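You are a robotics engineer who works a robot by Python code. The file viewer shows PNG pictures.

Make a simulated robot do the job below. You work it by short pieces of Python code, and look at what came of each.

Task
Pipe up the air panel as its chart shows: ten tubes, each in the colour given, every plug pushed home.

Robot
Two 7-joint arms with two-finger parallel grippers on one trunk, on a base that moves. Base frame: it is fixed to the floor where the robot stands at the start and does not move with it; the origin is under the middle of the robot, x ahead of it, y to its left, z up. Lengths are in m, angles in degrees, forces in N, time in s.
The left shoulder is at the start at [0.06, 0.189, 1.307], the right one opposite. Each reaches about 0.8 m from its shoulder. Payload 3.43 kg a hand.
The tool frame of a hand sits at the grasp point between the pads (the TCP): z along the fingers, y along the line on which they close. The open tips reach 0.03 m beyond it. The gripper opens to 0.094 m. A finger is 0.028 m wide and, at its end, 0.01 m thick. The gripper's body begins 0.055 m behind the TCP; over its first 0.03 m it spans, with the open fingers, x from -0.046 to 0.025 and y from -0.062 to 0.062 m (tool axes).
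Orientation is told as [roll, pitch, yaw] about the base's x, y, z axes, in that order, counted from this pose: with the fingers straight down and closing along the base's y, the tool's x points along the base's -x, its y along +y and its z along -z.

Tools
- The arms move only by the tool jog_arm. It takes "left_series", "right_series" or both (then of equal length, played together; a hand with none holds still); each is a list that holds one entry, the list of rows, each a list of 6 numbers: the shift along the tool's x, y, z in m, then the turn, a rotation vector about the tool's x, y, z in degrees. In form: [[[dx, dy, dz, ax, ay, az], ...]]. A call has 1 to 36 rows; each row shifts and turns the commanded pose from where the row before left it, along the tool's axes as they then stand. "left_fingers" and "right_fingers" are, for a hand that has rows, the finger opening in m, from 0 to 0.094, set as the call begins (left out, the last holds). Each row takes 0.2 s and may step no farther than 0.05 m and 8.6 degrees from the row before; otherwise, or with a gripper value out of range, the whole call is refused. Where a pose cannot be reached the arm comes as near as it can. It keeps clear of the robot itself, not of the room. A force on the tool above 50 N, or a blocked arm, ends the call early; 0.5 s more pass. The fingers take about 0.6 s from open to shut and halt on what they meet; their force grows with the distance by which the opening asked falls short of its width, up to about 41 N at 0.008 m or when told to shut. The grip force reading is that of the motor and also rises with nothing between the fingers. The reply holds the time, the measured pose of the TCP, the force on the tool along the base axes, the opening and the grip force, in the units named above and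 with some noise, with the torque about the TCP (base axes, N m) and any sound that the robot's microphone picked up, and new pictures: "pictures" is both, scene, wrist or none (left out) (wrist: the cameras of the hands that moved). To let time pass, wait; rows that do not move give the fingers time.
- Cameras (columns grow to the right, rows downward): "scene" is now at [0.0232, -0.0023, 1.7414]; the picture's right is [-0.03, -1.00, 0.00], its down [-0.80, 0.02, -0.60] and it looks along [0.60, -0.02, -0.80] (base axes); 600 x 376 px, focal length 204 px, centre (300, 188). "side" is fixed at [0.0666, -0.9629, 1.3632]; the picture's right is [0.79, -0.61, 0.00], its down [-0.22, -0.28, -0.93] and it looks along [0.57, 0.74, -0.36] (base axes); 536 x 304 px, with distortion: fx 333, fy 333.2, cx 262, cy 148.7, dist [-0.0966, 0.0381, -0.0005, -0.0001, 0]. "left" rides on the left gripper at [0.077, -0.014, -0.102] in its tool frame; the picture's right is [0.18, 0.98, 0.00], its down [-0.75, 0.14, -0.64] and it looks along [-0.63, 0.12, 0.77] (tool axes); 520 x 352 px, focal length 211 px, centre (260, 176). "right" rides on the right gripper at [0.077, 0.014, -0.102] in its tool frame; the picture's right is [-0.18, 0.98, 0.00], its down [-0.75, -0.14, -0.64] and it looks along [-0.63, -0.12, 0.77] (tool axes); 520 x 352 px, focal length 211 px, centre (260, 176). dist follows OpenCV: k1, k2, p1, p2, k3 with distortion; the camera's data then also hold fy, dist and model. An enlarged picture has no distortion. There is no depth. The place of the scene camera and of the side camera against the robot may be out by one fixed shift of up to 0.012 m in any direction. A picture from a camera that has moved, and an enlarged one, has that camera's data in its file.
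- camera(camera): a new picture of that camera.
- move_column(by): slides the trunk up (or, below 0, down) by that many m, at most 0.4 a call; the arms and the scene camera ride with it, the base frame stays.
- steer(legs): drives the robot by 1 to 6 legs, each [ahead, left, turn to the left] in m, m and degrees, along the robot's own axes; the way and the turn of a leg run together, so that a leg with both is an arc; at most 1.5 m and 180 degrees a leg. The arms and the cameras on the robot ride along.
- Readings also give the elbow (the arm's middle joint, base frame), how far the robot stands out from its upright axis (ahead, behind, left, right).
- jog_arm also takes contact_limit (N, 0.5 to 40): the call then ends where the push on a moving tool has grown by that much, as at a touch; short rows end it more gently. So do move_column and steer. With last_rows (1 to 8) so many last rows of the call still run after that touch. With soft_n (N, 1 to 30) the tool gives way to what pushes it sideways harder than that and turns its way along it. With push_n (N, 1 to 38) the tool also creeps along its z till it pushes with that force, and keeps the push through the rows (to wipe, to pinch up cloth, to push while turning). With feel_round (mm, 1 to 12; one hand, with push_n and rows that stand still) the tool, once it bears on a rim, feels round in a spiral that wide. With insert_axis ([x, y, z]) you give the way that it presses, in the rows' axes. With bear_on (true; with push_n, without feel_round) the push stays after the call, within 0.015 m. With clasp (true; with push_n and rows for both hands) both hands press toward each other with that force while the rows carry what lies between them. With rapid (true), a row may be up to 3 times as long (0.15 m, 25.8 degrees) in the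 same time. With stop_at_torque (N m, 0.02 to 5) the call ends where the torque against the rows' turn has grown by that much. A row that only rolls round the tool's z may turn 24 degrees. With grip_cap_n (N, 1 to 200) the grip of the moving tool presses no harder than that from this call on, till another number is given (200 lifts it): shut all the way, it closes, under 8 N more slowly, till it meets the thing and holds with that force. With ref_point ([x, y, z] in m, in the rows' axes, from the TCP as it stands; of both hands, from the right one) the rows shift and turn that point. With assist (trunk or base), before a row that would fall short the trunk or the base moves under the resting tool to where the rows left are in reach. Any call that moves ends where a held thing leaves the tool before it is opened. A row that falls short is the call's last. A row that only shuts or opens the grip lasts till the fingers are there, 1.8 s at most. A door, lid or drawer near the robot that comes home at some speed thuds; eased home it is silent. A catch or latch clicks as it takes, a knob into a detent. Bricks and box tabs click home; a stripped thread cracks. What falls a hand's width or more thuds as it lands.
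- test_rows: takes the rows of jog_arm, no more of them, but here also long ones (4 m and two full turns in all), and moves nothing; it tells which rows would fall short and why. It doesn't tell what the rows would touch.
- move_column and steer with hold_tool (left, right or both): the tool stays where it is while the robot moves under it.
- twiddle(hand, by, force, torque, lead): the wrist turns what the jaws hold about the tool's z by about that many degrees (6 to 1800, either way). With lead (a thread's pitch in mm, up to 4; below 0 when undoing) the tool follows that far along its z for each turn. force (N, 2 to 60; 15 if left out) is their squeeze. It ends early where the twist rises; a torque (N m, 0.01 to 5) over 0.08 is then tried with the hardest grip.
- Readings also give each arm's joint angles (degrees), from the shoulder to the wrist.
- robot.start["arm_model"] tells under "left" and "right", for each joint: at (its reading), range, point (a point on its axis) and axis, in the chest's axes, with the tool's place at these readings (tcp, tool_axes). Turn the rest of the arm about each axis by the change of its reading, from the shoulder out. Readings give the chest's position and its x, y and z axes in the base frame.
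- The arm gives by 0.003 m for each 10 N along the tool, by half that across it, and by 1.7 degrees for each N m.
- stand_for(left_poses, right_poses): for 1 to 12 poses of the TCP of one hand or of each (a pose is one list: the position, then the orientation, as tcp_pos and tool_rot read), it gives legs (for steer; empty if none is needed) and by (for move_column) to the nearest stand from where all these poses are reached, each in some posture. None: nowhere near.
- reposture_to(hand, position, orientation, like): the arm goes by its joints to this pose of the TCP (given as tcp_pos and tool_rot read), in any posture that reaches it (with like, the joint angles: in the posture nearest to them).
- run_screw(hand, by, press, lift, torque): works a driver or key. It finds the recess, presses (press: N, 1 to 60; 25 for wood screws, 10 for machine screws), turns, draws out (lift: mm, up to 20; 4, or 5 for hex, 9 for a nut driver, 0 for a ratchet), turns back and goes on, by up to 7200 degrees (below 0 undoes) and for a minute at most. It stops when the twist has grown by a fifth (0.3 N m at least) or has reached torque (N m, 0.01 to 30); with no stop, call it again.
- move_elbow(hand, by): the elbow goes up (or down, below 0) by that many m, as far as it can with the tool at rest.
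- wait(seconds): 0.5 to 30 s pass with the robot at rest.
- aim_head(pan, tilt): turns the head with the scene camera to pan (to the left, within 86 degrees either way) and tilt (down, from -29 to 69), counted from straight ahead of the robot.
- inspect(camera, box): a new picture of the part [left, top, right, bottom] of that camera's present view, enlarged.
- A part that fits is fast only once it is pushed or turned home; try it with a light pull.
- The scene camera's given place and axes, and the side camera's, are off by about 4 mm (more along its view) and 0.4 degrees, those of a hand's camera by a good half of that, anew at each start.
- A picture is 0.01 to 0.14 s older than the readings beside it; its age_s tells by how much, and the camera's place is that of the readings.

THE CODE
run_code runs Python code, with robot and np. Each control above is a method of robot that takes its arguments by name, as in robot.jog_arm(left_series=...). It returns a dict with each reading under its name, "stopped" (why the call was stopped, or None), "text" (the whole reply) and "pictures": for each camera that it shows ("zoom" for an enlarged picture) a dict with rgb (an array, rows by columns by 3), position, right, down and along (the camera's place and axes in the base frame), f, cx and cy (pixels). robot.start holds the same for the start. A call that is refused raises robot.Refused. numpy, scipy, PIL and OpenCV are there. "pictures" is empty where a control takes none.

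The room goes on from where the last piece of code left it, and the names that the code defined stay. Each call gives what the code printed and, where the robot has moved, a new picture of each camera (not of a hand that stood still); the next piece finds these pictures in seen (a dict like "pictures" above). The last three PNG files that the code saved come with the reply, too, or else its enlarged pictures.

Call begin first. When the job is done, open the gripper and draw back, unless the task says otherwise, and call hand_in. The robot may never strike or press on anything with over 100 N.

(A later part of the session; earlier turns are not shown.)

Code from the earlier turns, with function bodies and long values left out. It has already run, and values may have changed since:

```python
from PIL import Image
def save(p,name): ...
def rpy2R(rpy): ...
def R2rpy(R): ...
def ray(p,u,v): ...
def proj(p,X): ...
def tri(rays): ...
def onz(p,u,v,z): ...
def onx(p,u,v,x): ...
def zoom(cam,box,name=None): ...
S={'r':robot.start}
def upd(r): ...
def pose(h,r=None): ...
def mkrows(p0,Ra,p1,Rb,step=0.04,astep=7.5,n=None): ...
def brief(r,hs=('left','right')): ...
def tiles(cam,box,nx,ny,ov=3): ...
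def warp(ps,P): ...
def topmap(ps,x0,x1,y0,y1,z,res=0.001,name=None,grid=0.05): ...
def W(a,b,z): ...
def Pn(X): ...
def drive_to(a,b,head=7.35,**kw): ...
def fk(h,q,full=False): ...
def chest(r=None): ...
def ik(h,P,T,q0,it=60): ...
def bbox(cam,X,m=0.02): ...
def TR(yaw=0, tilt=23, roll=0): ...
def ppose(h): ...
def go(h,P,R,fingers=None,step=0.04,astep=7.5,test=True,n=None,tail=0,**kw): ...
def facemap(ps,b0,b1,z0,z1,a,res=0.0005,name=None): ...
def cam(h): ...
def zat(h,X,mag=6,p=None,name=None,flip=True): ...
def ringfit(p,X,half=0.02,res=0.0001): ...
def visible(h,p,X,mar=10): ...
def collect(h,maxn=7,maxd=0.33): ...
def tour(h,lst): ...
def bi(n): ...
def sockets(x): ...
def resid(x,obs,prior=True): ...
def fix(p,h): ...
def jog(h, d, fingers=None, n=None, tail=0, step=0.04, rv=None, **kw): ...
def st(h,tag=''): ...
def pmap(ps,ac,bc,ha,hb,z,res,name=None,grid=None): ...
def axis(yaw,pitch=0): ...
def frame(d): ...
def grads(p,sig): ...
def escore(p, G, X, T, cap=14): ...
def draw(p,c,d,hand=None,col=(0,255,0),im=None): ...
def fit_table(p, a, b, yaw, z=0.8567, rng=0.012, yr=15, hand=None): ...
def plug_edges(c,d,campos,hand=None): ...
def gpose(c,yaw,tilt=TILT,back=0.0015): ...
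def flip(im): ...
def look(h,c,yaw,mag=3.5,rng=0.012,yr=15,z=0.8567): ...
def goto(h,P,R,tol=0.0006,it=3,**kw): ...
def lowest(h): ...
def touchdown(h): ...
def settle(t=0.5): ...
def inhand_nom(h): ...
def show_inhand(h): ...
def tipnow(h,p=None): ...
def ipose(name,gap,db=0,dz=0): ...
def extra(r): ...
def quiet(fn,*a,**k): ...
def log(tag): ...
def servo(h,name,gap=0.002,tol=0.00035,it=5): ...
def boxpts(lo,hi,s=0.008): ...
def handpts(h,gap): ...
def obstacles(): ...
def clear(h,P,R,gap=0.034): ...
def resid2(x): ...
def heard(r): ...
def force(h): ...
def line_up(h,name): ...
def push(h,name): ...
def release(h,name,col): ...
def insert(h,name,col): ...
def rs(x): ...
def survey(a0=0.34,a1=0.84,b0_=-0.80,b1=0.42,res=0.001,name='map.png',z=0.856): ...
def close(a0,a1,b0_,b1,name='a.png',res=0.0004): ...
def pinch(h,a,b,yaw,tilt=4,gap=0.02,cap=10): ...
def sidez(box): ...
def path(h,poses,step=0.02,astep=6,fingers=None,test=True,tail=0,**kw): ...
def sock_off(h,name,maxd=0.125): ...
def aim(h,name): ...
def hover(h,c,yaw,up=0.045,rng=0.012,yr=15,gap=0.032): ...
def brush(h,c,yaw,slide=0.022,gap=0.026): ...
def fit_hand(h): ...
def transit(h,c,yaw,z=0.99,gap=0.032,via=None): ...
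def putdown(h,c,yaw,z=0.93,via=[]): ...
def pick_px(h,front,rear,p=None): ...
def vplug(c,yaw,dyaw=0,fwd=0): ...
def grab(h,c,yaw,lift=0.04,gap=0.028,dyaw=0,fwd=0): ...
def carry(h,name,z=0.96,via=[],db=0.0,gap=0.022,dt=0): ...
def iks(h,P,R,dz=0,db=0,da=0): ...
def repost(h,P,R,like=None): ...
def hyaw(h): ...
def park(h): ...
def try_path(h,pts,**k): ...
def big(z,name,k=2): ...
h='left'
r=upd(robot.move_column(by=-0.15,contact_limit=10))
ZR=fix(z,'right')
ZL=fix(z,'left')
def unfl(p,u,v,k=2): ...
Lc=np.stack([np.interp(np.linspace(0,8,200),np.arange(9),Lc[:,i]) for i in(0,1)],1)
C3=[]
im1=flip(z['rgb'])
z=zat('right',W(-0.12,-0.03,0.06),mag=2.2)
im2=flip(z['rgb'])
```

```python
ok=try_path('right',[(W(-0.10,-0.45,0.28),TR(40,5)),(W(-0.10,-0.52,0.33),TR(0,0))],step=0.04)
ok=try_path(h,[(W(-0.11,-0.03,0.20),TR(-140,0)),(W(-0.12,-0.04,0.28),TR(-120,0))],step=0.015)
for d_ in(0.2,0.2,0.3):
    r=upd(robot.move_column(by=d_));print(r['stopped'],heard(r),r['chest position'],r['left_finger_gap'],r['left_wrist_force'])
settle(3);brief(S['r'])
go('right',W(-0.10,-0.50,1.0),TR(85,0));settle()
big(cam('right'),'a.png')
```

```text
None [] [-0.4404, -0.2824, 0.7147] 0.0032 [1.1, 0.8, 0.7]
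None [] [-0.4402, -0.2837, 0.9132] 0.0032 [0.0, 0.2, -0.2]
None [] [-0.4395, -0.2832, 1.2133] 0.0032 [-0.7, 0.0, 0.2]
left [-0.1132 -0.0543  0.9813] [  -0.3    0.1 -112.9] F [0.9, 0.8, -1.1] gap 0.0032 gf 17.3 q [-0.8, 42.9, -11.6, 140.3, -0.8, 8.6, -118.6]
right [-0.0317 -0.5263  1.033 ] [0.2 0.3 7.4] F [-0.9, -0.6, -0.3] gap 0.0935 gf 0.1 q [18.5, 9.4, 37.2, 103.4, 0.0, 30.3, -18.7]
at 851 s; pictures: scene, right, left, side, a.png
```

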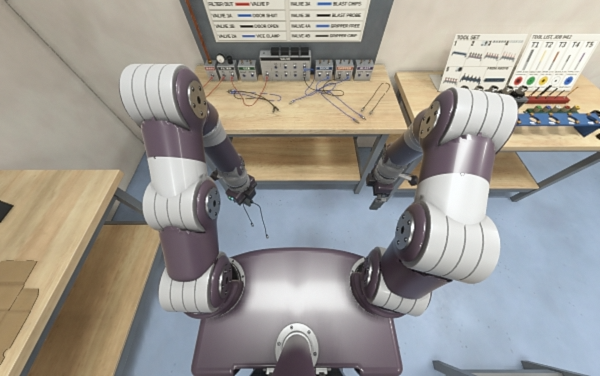

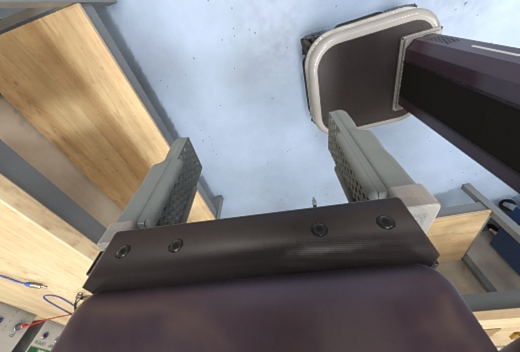

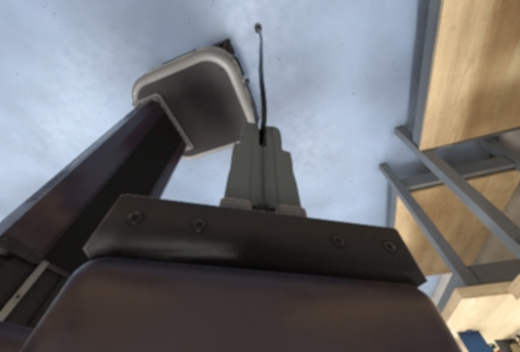

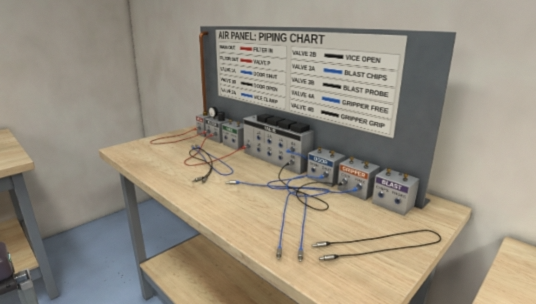

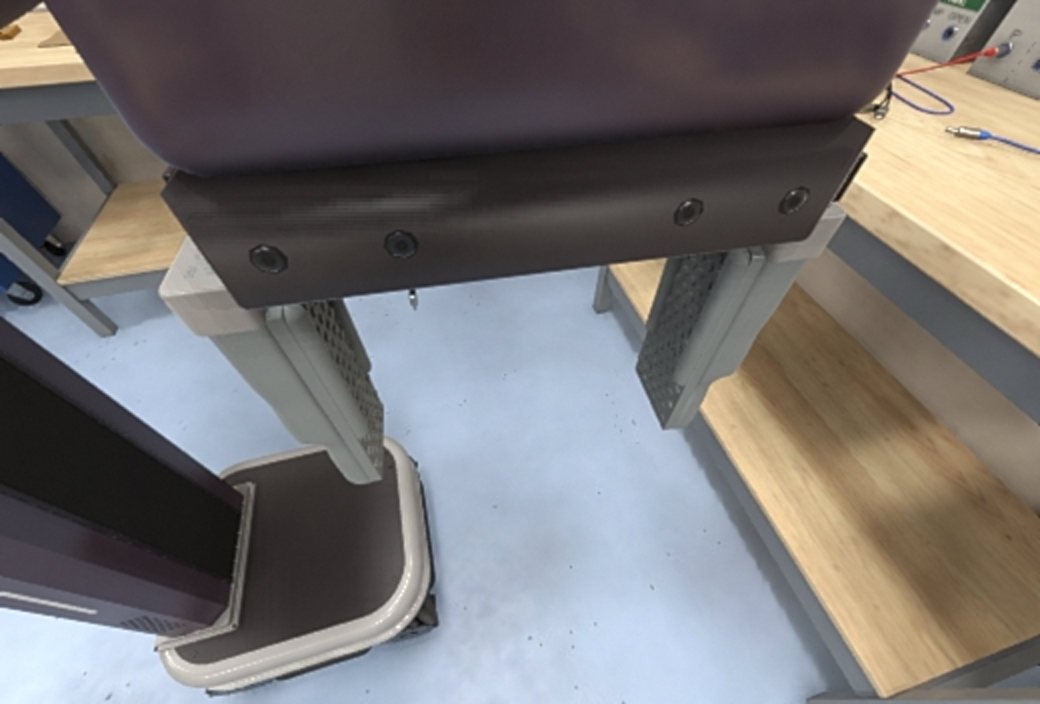

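```python
go('right',W(-0.12,-0.56,1.03),TR(0,0))
r=upd(robot.move_column(by=0.19));print(r['chest position'])
ok=try_path(h,[(W(-0.08,-0.04,1.22),TR(-60,3)),(W(-0.04,-0.04,1.32),TR(0,12)),(W(-0.02,-0.04,1.43),TR(0,30))],step=0.02,astep=5);brief(S['r'])
r=upd(robot.aim_head(pan=-1.5,tilt=52.9));settle(4)
x,y,hd=S['r']['robot x, y, heading']
r=drive_to(-0.15,-0.43);settle(4)
z=zoom('side',[0,0,280,200],'a.png')
```

```text
[-0.4391, -0.284, 1.406]
left [-0.0142 -0.0422  1.4321] [ -0.2 -30.1   7.3] F [0.6, -0.9, -0.7] gap 0.0032 gf 17.4 q [-0.6, 12.2, -21.5, 131.3, -0.4, 27.8, 0.8]
right [-0.0475 -0.5716  1.2186] [0.5 0.  7.7] F [0.5, 0.2, -1.0] gap 0.0935 gf 0.1 q [27.0, 9.4, 37.8, 103.8, 0.9, 29.2, -28.0]
base [-0.14   -0.4333  0.    ] 7.2 None [0.483, 0.252, 0.262, 0.4]
at 879 s; pictures: scene, right, left, side, a.png
```

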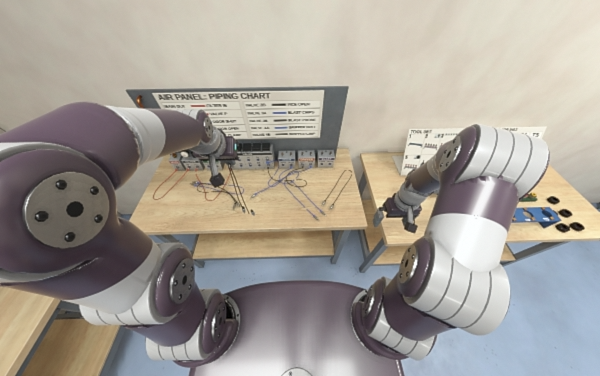

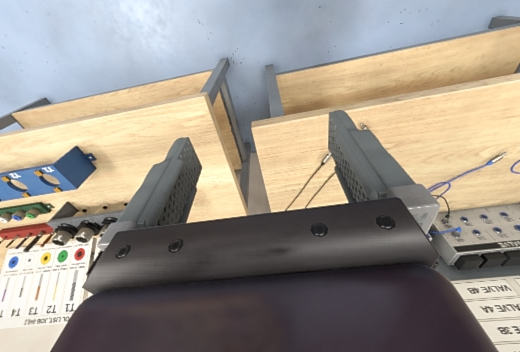

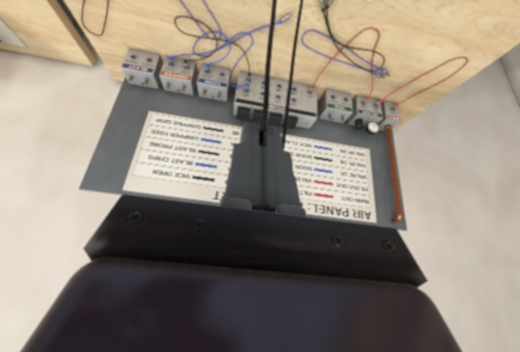

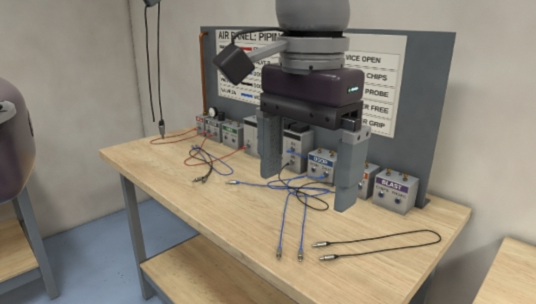

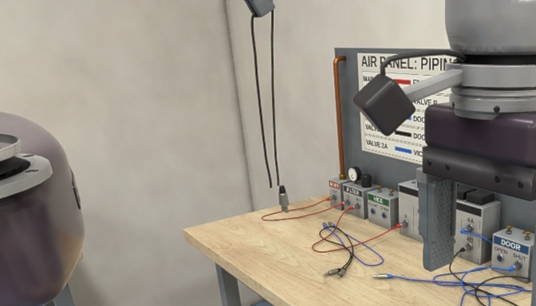

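```python
x,y,hd=S['r']['robot x, y, heading'];b_=Pn([x,y,0])
go('right',W(b_[0]+0.22,b_[1]-0.48,1.25),TR(-45,5))
r=drive_to(0.12,-0.40);st(h)
ok=try_path(h,[(W(0.70,-0.17,1.30),TR(-35,20))],step=0.01,astep=3);settle(10);brief(S['r'],[h])
z=zoom('side',[190,60,320,200],'a.png');z=zoom('scene',[180,130,330,250],'b.png')
```

```text
base [ 0.1238 -0.3976  0.    ] 7.2 None [0.481, 0.249, 0.267, 0.536]
 left [ 0.5783 -0.2157  1.431 ] [ -0.  -30.   -0.3] F [-0.3  0.2 -0.7] gap 0.0032 gf 17.5 []
left [ 0.7152 -0.0772  1.2989] [ -0.1 -20.1 -27.4] F [0.3, -1.3, -0.2] gap 0.0032 gf 17.0 q [10.6, 48.0, -17.5, 97.2, 22.5, 40.1, -60.8]
at 903 s; pictures: scene, right, left, side, a.png, b.png
```

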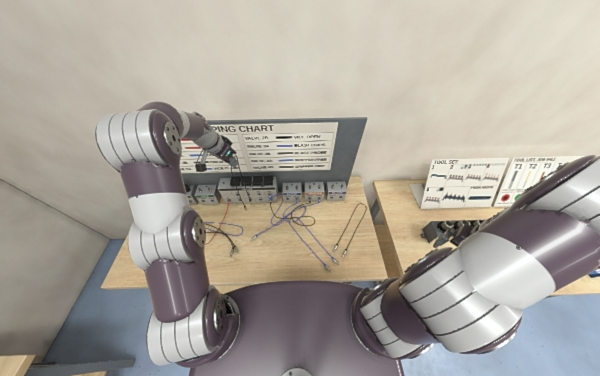

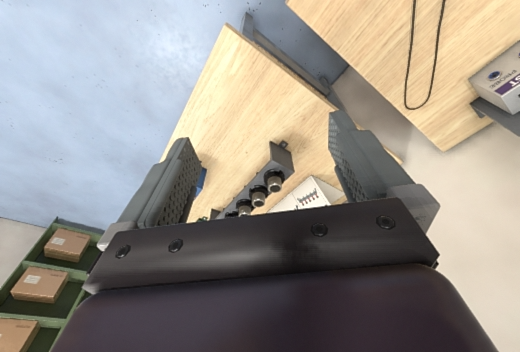

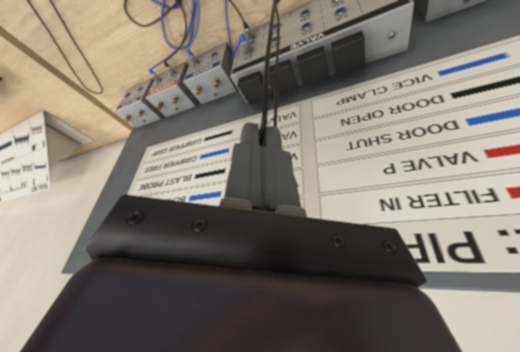

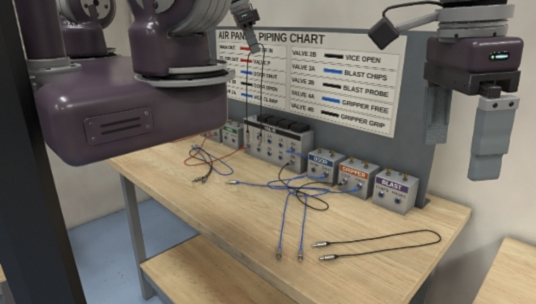

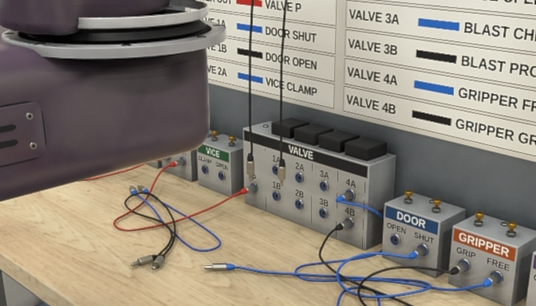

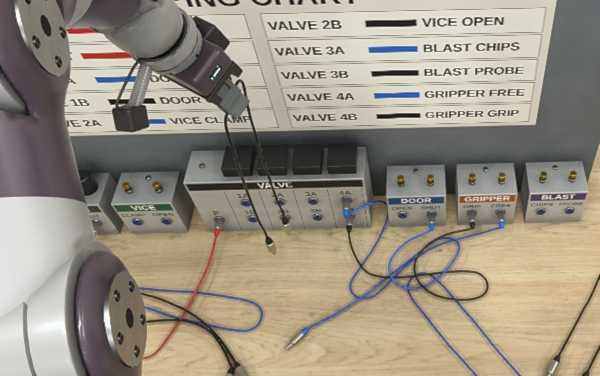

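```python
R=TR(-40,12);st0=np.array([0.70,-0.16]);dr=np.array([-0.62,-0.785])
path(h,[(W(*st0,1.232),R)],step=0.006);settle(1)
def arc(t,r=0.335): return (W(*(st0+dr*(r-0.02)*np.sin(t)),0.886+(r+0.003)*np.cos(t)),R)
path(h,[arc(t) for t in np.radians([8,18,30,45])],step=0.012);settle()
ims=[sidez([205,130,325,215])]
r=upd(robot.move_column(by=-0.10,hold_tool='left'));print(r['stopped'],r['chest position'])
path(h,[arc(t) for t in np.radians([60,75,87])],step=0.012);settle(1);st(h)
ims.append(sidez([205,130,325,215]));Image.fromarray(np.hstack(ims)).save('a.png')
im=survey(0.36,0.82,-0.66,0.10,0.0008,'b.png')
```

```text
None [0.1743, -0.3793, 1.3107]
 left [ 0.5064 -0.4064  0.9039] [ -0.2 -12.1 -40.1] F [ 0.5  0.3 -0.8] gap 0.0032 gf 16.9 []
at 927 s; pictures: scene, right, left, side, a.png, b.png
```

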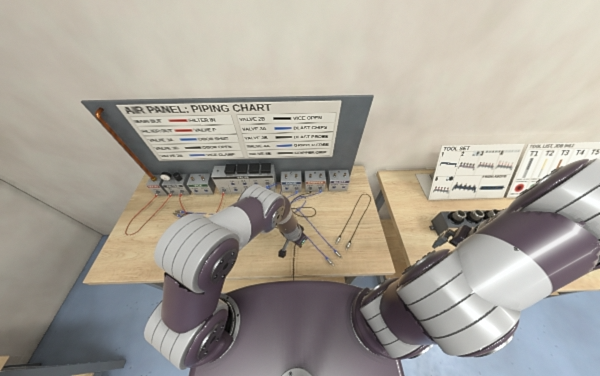

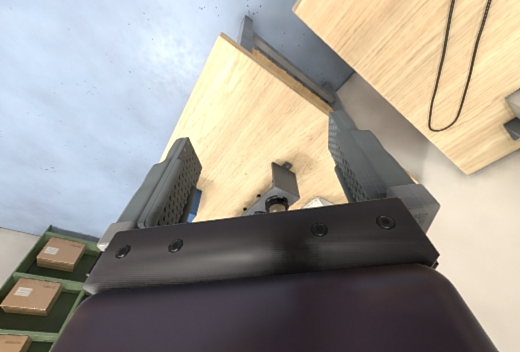

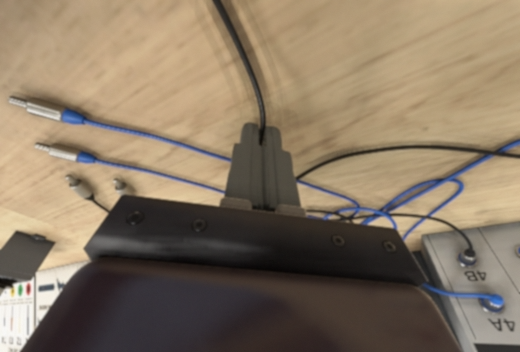

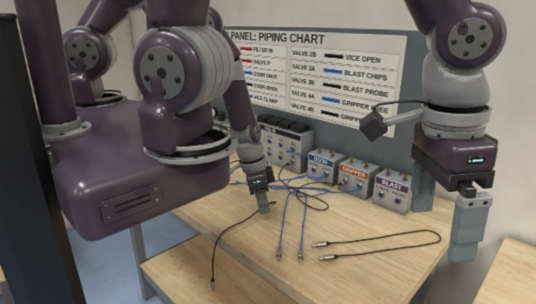

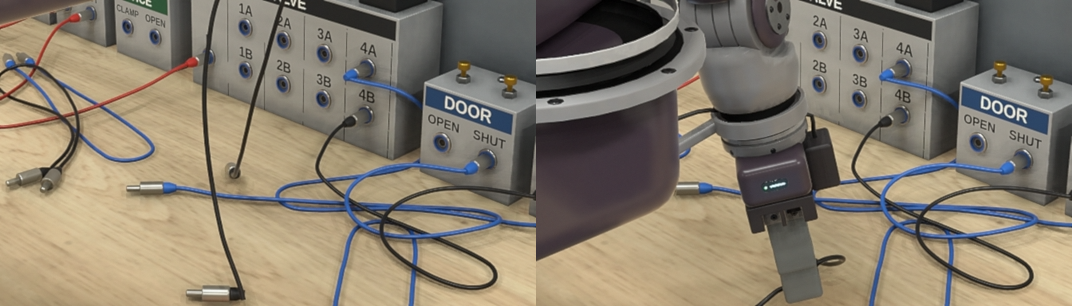

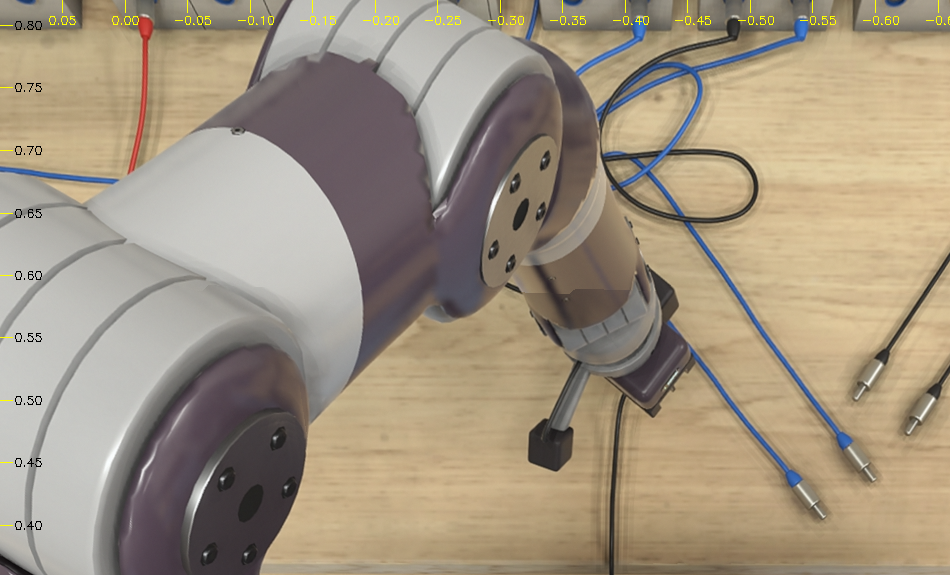

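```python
ims=[]
ok=try_path(h,[(W(0.50,-0.40,0.96),TR(20,8)),(W(0.51,-0.38,1.02),TR(85,5))],step=0.01,astep=4);settle();st(h);ims.append(sidez([180,150,340,300]))
ok=try_path(h,[(W(0.55,-0.35,1.15),TR(88,5))],step=0.008);settle();st(h);ims.append(sidez([180,150,340,300]))
ok=try_path(h,[(W(0.67,-0.34,1.14),TR(88,5))],step=0.008);settle(1);st(h);ims.append(sidez([200,140,340,240]))
Image.fromarray(np.hstack(ims)).save('a.png')
```

```text
left [ 0.5105 -0.3811  1.0183] [-0.1 -5.  85.1] F [-0.5  0.4  0.3] gap 0.0032 gf 16.9 []
left hand would fall short: row 1, 3, 5, 7, 9, 11, 13, 15, 17 (row 1: joint 5 at its end (1 is at the shoulder); short by 0.004 m and 0.0 degrees; another posture of the arm reaches the last pose; with assist the robot looks for a place from which the rows are
 left [ 0.5105 -0.3812  1.0183] [-0.1 -5.  85.1] F [ 0.5 -0.4 -0.6] gap 0.0032 gf 16.9 []
left hand would fall short: row 1, 3, 5, 7, 9, 11, 13, 15, 18, 25 (row 1: joint 5 at its end (1 is at the shoulder); short by 0.005 m and 0.0 degrees; another posture of the arm reaches the last pose; with assist the robot looks for a place from which the rows
 left [ 0.5105 -0.3812  1.0183] [-0.1 -5.  85.1] F [-0.7 -0.3 -0.6] gap 0.0032 gf 16.8 []
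at 938 s; pictures: scene, left, side, a.png
```

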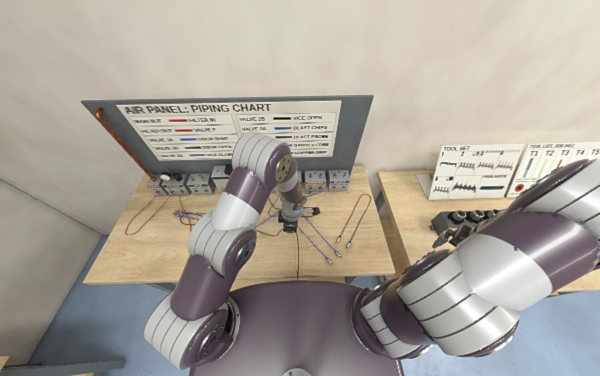

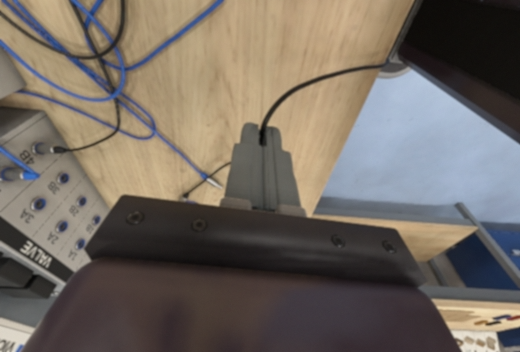

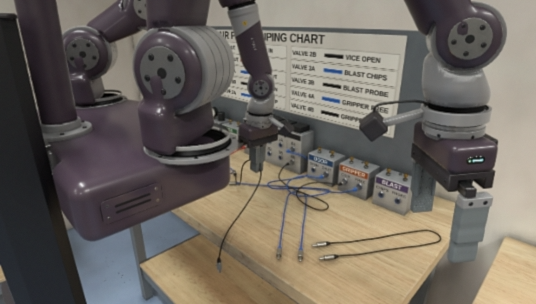

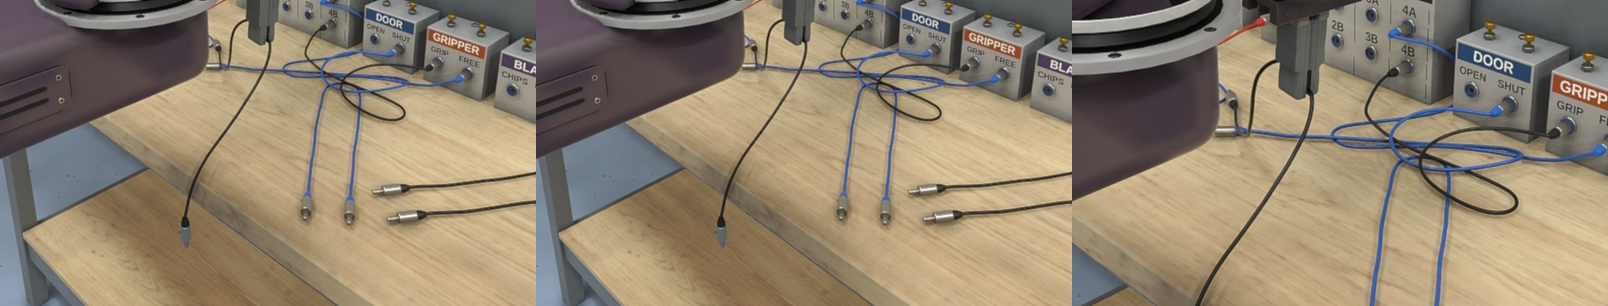

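```python
brief(S['r'],[h])
def trial(h,pts,step=0.02,astep=6):
    p,R=pose(h);rows=[]
    for P,Rb in pts: rows+=mkrows(p,R,np.asarray(P,float),Rb,step,astep);p,R=np.asarray(P,float),Rb
    return robot.test_rows(**{h+'_series':[rows[:36]]})['text'][:150]
for tl,ro in[(5,0),(-5,0),(15,0),(-12,0)]:
    print(tl,trial(h,[(W(0.53,-0.37,1.03),TR(85,tl)),(W(0.67,-0.34,1.04),TR(85,tl))]))
```

```text
left [ 0.5551 -0.3128  1.0183] [-0.1 -5.  92.5] F [-0.7, -0.4, -0.6] gap 0.0032 gf 16.8 q [-29.9, 56.4, -7.9, 117.4, 163.9, -16.8, -49.3]
5 left hand would fall short: row 1, 2, 3, 4, 5, 6, 7, 8, 9, 10 (row 1: joint 5 at its end (1 is at the shoulder); short by 0.007 m and 0.0 degrees; ano
-5 left hand would fall short: row 1, 2, 3, 4, 5, 6, 7, 8, 9, 10 (row 1: joint 5 at its end (1 is at the shoulder); short by 0.013 m and 5.0 degrees; ano
15 every row is in reach
-12 left hand would fall short: row 1, 2, 3, 4, 5, 6, 7, 8, 9, 10, 11 (row 1: joint 5 at its end (1 is at the shoulder); short by 0.009 m and 6.0 degrees;
at 938 s; pictures: scene, side
```

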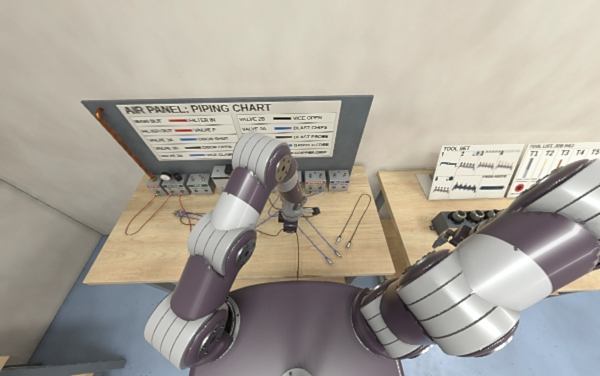

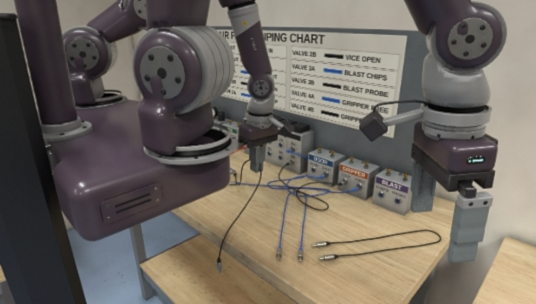

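```python
ims=[]
ok=try_path(h,[(W(0.52,-0.37,1.04),TR(85,15))],step=0.01)
r=upd(robot.move_column(by=0.095,contact_limit=4));print(r['stopped'],r['chest position']);settle();st(h);ims.append(sidez([180,140,340,260]))
ok=try_path(h,[(W(0.60,-0.35,1.14),TR(85,15))],step=0.008);settle();st(h);ims.append(sidez([180,140,340,260]))
ok=try_path(h,[(W(0.68,-0.34,1.12),TR(85,15))],step=0.008);settle(1);st(h);ims.append(sidez([180,140,340,260]))
Image.fromarray(np.hstack(ims)).save('a.png');brief(S['r'],[h])
```

```text
None [0.175, -0.3821, 1.4067]
 left [ 0.5203 -0.3691  1.1367] [  0.1 -15.1  84.9] F [ 0.2  0.1 -0.1] gap 0.0032 gf 17.2 []
 left [ 0.6004 -0.3511  1.1403] [ -0.1 -15.   85.1] F [-0.4 -0.7 -0.8] gap 0.0032 gf 17.2 []
 left [ 0.6775 -0.3382  1.1186] [ -0.1 -15.   85.1] F [-0.  -0.2  0.7] gap 0.0032 gf 16.7 []
left [ 0.7152 -0.2487  1.1186] [ -0.1 -15.   92.4] F [0.0, -0.2, 0.7] gap 0.0032 gf 16.7 q [-19.9, 75.7, -14.7, 76.0, 160.4, -48.6, -61.0]
at 953 s; pictures: scene, right, left, side, a.png
```

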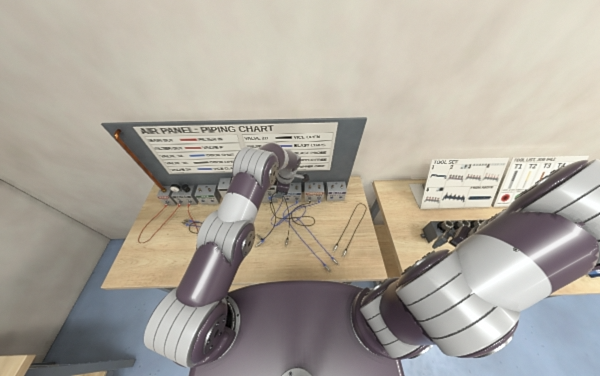

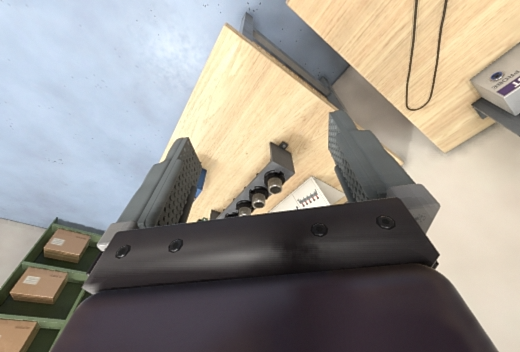

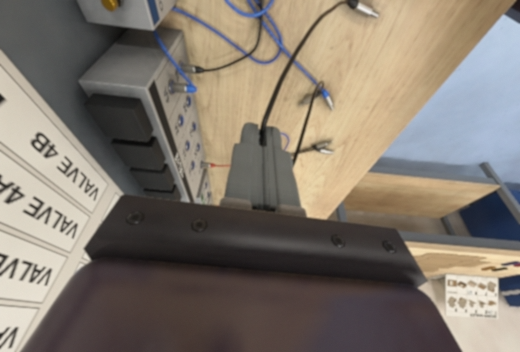

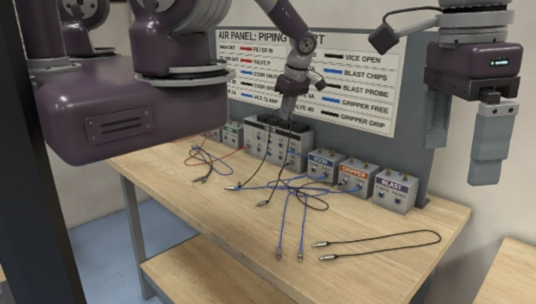

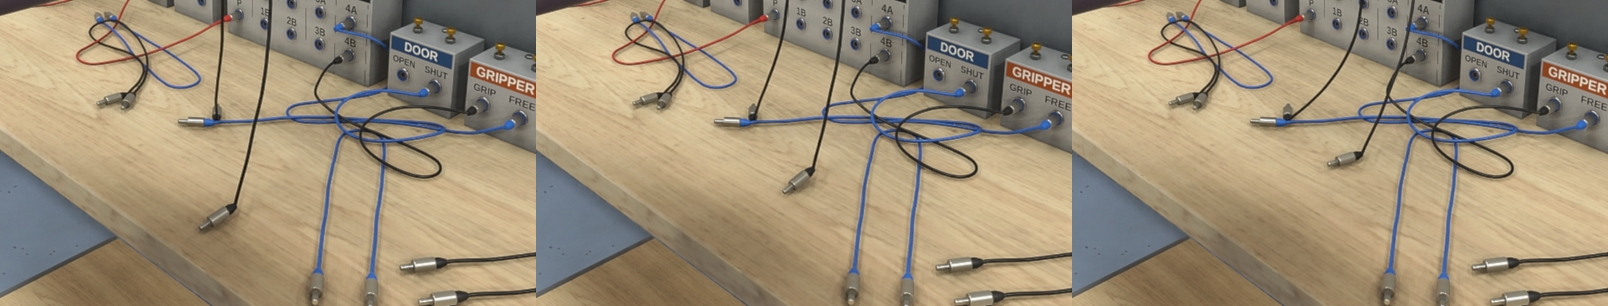

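```python
ims=[];R=TR(85,15)
ok=try_path(h,[(W(0.66,-0.43,1.12),R)],step=0.008)
r=upd(robot.move_column(by=-0.07));settle();ims.append(sidez([215,160,365,270]))
ok=try_path(h,[(W(0.645,-0.49,1.05),R)],step=0.008)
r=upd(robot.move_column(by=-0.08));settle();ims.append(sidez([215,160,365,270]));st(h)
ok=try_path(h,[(W(0.63,-0.535,0.93),R)],step=0.008);settle(1);ims.append(sidez([215,160,365,270]));st(h)
Image.fromarray(np.hstack(ims)).save('a.png');brief(S['r'],[h])
```

```text
left hand would fall short: row 3, 5 (row 3: joint 5 at its end (1 is at the shoulder); short by 0.008 m and 0.0 degrees; no clear posture reaches the last pose from here; it does with the base 0.1 m ahead and 0.0 to the left; it does with the tool turned by [
 left [ 0.6597 -0.4318  0.9726] [  0.1 -14.9  84.9] F [0.6 0.4 0. ] gap 0.0032 gf 17.2 []
left hand would fall short: row 3, 6, 9, 13, 15 (row 3: joint 5 at its end (1 is at the shoulder); short by 0.005 m and 0.0 degrees; no clear posture reaches the last pose from here; it does with the base 0.1 m ahead and 0.0 to the left; it does with the tool 
 left [ 0.6597 -0.4318  0.9726] [  0.1 -14.9  84.9] F [-0.1 -0.4 -0.9] gap 0.0032 gf 17.3 []
left [ 0.7095 -0.3439  0.9726] [  0.1 -14.9  92.3] F [0.0, -0.4, -0.9] gap 0.0032 gf 17.3 q [-29.8, 81.3, -18.1, 66.8, 164.1, -57.5, -55.4]
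at 961 s; pictures: scene, right, left, side, a.png
```

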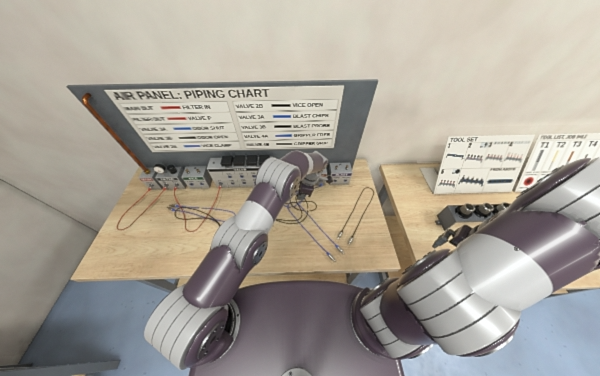

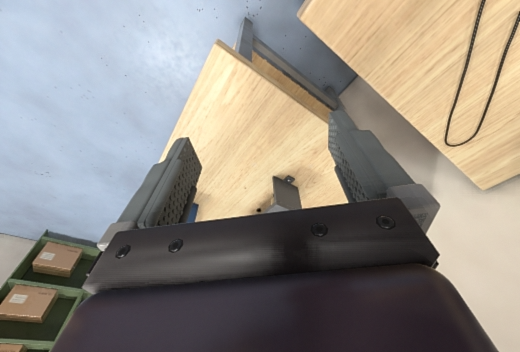

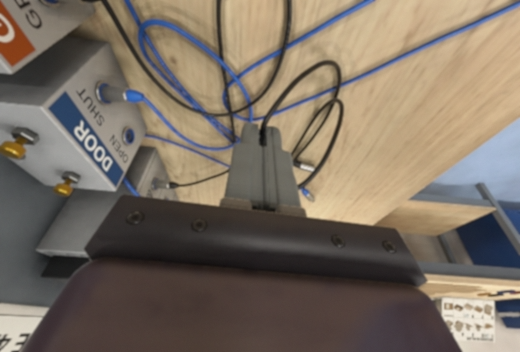

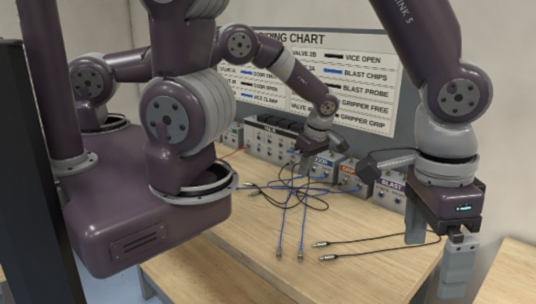

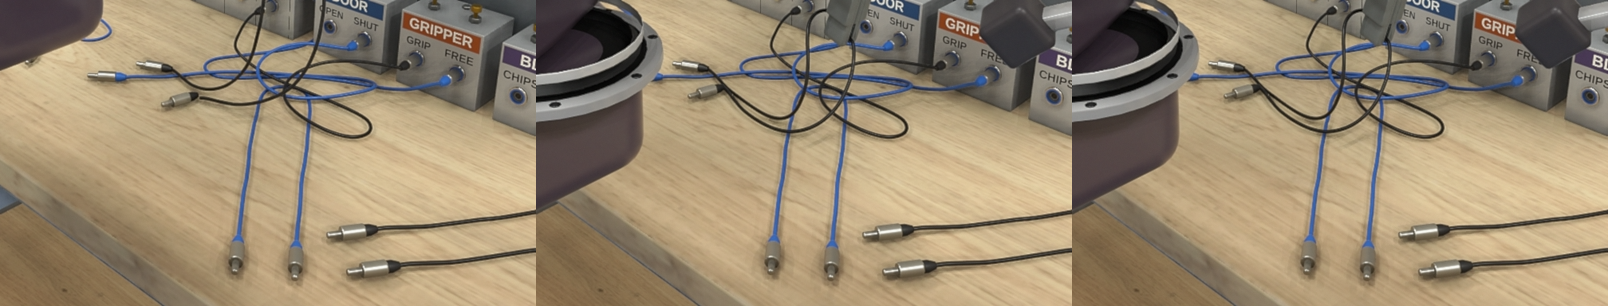

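```python
x,y,hd=S['r']['robot x, y, heading'];b_=Pn([x,y,0])
r=drive_to(b_[0]-0.015,b_[1]-0.09,head=hd,contact_limit=6);st(h)
r=upd(robot.move_column(by=-0.07,contact_limit=4));settle(1);st(h);brief(S['r'])
z=zoom('side',[215,160,365,270],'a.png');big(cam(h),'b.png')
```

```text
base [ 0.1065 -0.4849  0.    ] 7.2 None [0.586, 0.256, 0.277, 0.535]
 left [ 0.6442 -0.5196  0.9722] [  0.1 -14.9  84.9] F [-0.4 -0.1 -1.1] gap 0.0032 gf 17.2 []
 left [ 0.6451 -0.5196  0.9017] [  0.1 -14.9  84.9] F [ 0.5 -0.4 -0.6] gap 0.0032 gf 17.3 []
left [ 0.7063 -0.4328  0.9017] [  0.1 -14.9  92.3] F [0.5, -0.3, -0.6] gap 0.0032 gf 17.3 q [-29.7, 81.6, -18.4, 66.9, 164.0, -57.4, -55.5]
right [ 0.4502 -0.919   1.0256] [  0.1  -5.  -37.6] F [-0.4, 0.4, 0.0] gap 0.0935 gf 0.1 q [61.9, 1.9, 40.5, 104.1, 3.4, 28.7, -20.2]
at 969 s; pictures: scene, right, left, side, a.png, b.png
```

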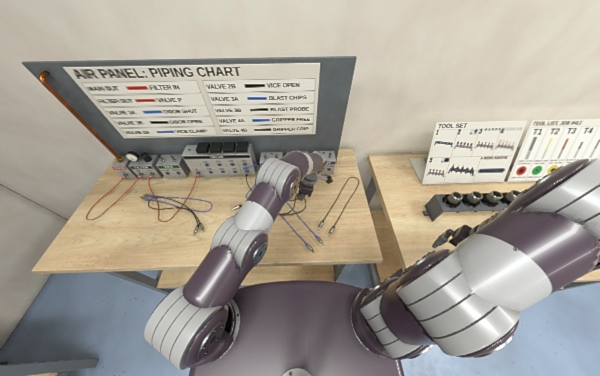

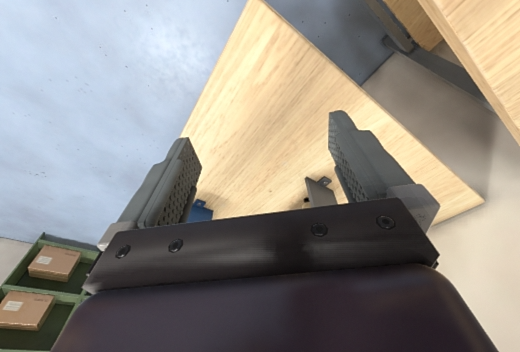

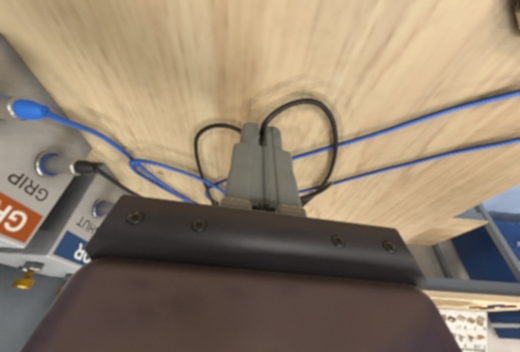

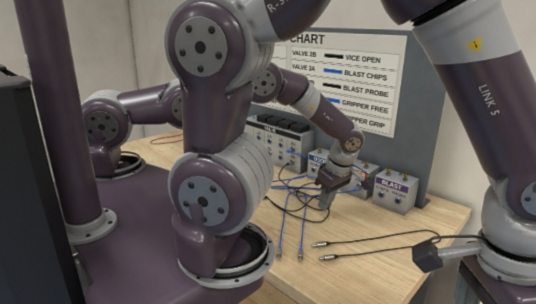

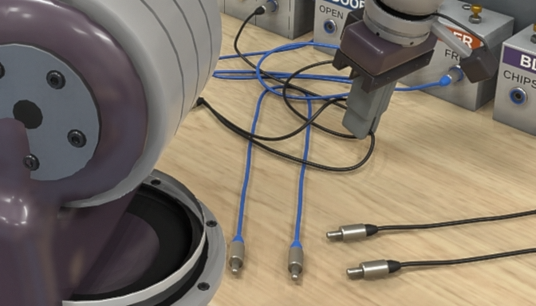

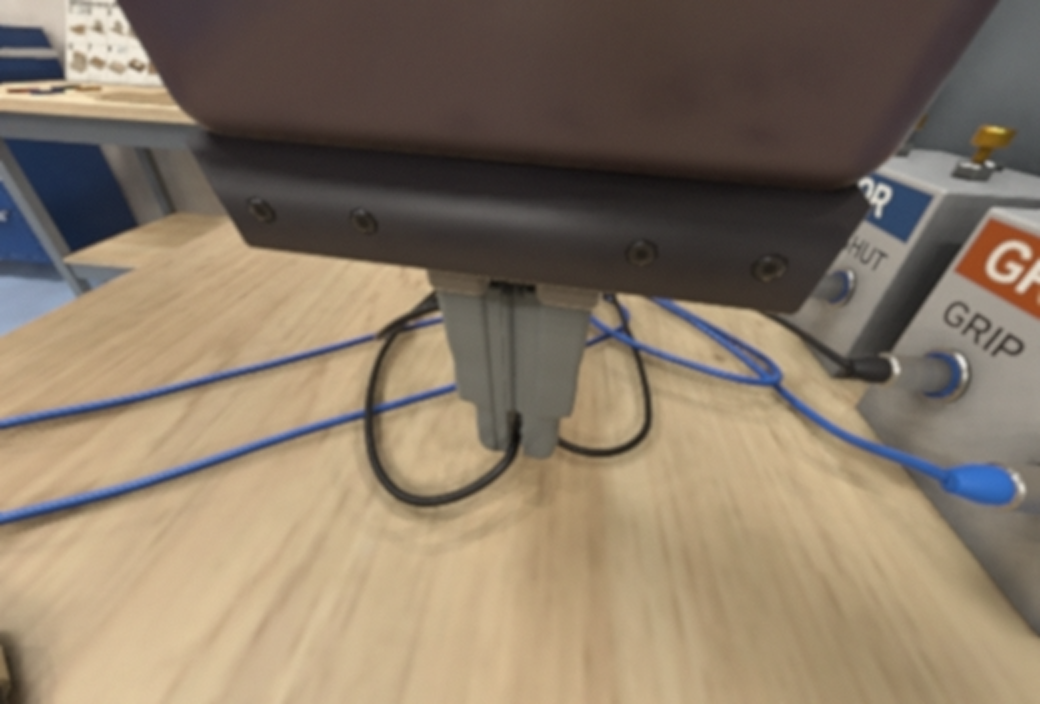

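```python
r=upd(robot.move_column(by=-0.012,contact_limit=3))
r=jog(h,[0,0,0],fingers=0.025,tail=4,grip_cap_n=200)
r=upd(robot.move_column(by=0.12));settle(1);print(heard(r))
def unflip(h):
    P,R=pose(h);q=np.array(S['r'][h+'_joint angles'])
    like=q+np.array([0,0,0,0,-180*np.sign(q[4]),-2*q[5],-180*np.sign(q[6])]);like[5]=min(like[5],50)
    repost(h,P,R,like)
ok=try_path(h,[(W(0.56,-0.38,1.07),TR(70,20)),(W(0.52,-0.30,1.10),TR(50,20))],step=0.03);brief(S['r'],[h])
z=zoom('side',[180,140,365,270],'a.png')
```

```text
[]
left [ 0.5546 -0.2311  1.0973] [ -0.3 -19.9  57.6] F [-1.0, 0.6, -0.8] gap 0.0251 gf 0.1 q [-9.6, 34.3, -3.5, 133.0, 107.9, -17.9, -50.3]
at 982 s; pictures: scene, right, left, side, a.png
```

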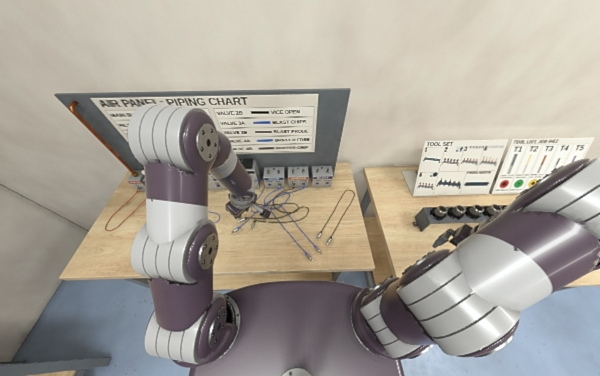

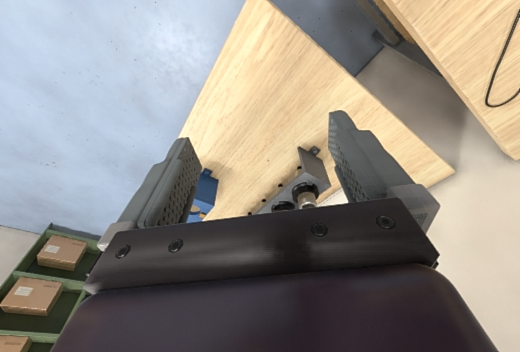

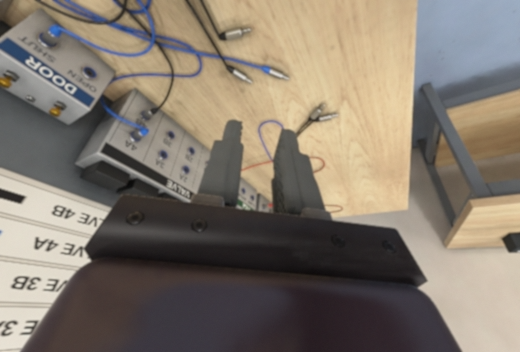

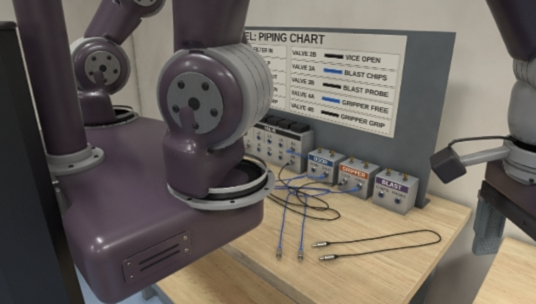

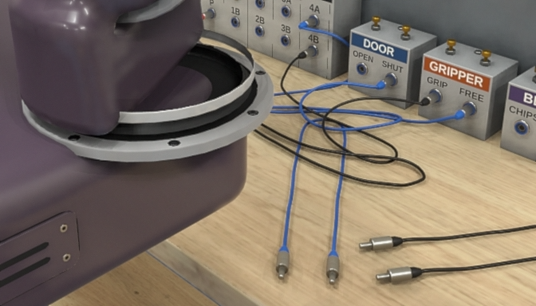

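```python
unflip('left')
ok=try_path('left',[(W(0.50,-0.22,1.12),TR(20,0))],step=0.03)
park('left')
r=drive_to(0.125,-0.12);park('right')
r=upd(robot.move_column(by=-0.04));settle();brief(S['r']);print(S['r']['chest position'])
im=survey(0.36,0.82,-0.70,0.26,0.0007,'a.png')
```

```text
left [ 0.5546 -0.2318  1.0984] [ -0.3 -20.   57.4] F [-0.4, -0.5, 0.1] gap 0.0251 gf 0.1 q [-9.7, 25.4, 17.1, 121.2, -72.0, 17.9, 129.5]
base [ 0.1231 -0.1146  0.    ] 7.6 None [0.276, 0.257, 0.617, 0.533]
left [0.2282 0.4878 1.0987] [ 0.1 -5.2 53.1] F [0.9, -0.4, 0.2] gap 0.0251 gf 0.0 q [75.6, 37.3, -8.7, 118.9, 5.4, 28.0, -34.8]
right [ 0.3746 -0.6337  1.0957] [  0.1  -4.9 -37.5] F [-0.1, 0.3, -0.6] gap 0.0935 gf 0.1 q [75.8, 11.3, 40.6, 89.7, 4.5, 34.3, -34.3]
[0.1389, -0.0964, 1.2641]
at 996 s; pictures: scene, right, left, side, a.png
```

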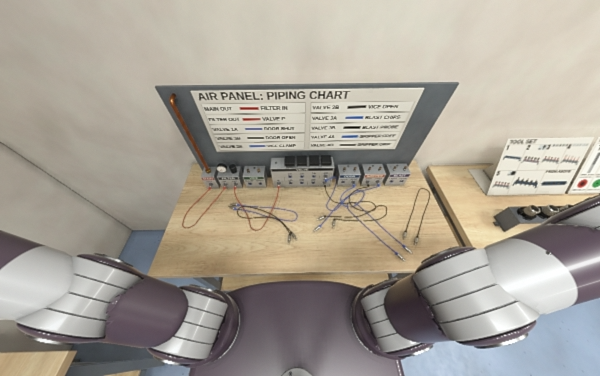

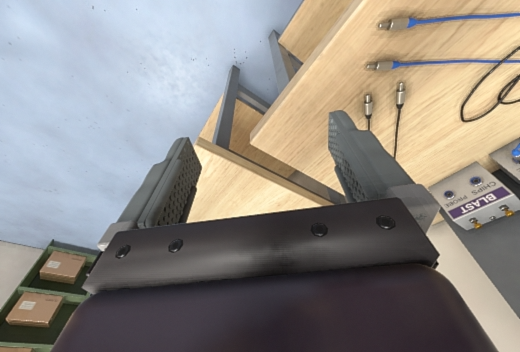

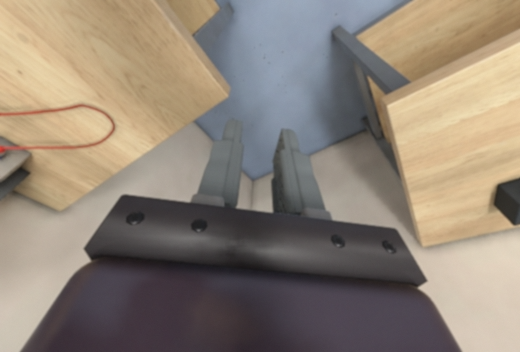

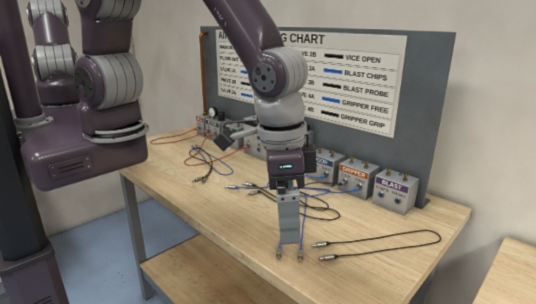

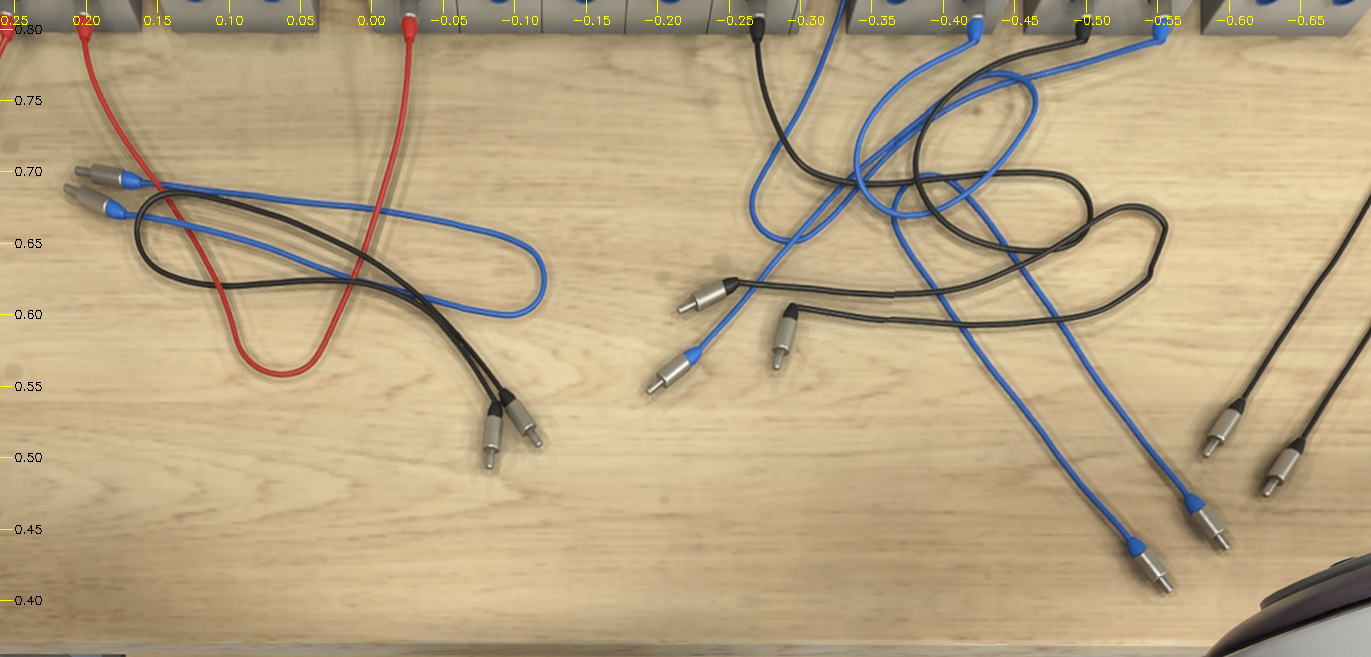

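```python
c,yaw=[0.570,-0.286],167
for hh in('right','left'):
    for dz in(0,0.06,0.12):
        print(hh,dz,[(round(o[0]),o[1].round(0).astype(int).tolist()) for o in iks(hh,*gpose(c,yaw),dz=dz)])
for dz in(0,0.06,0.12): print(dz,[(round(o[0]),o[1].round(0).astype(int).tolist()) for o in iks('right',*ipose('DOPEN',-0.016),dz=dz)])
```

```text
right 0 []
right 0.06 []
right 0.12 []
left 0 []
left 0.06 []
left 0.12 []
0 [(32, [7, 74, 13, 50, 5, 23, -11])]
0.06 [(32, [6, 87, 9, 41, 5, 23, -11])]
0.12 [(23, [6, 109, -3, 25, 4, 30, -10])]
at 996 s; pictures: none, as the robot has not moved
```

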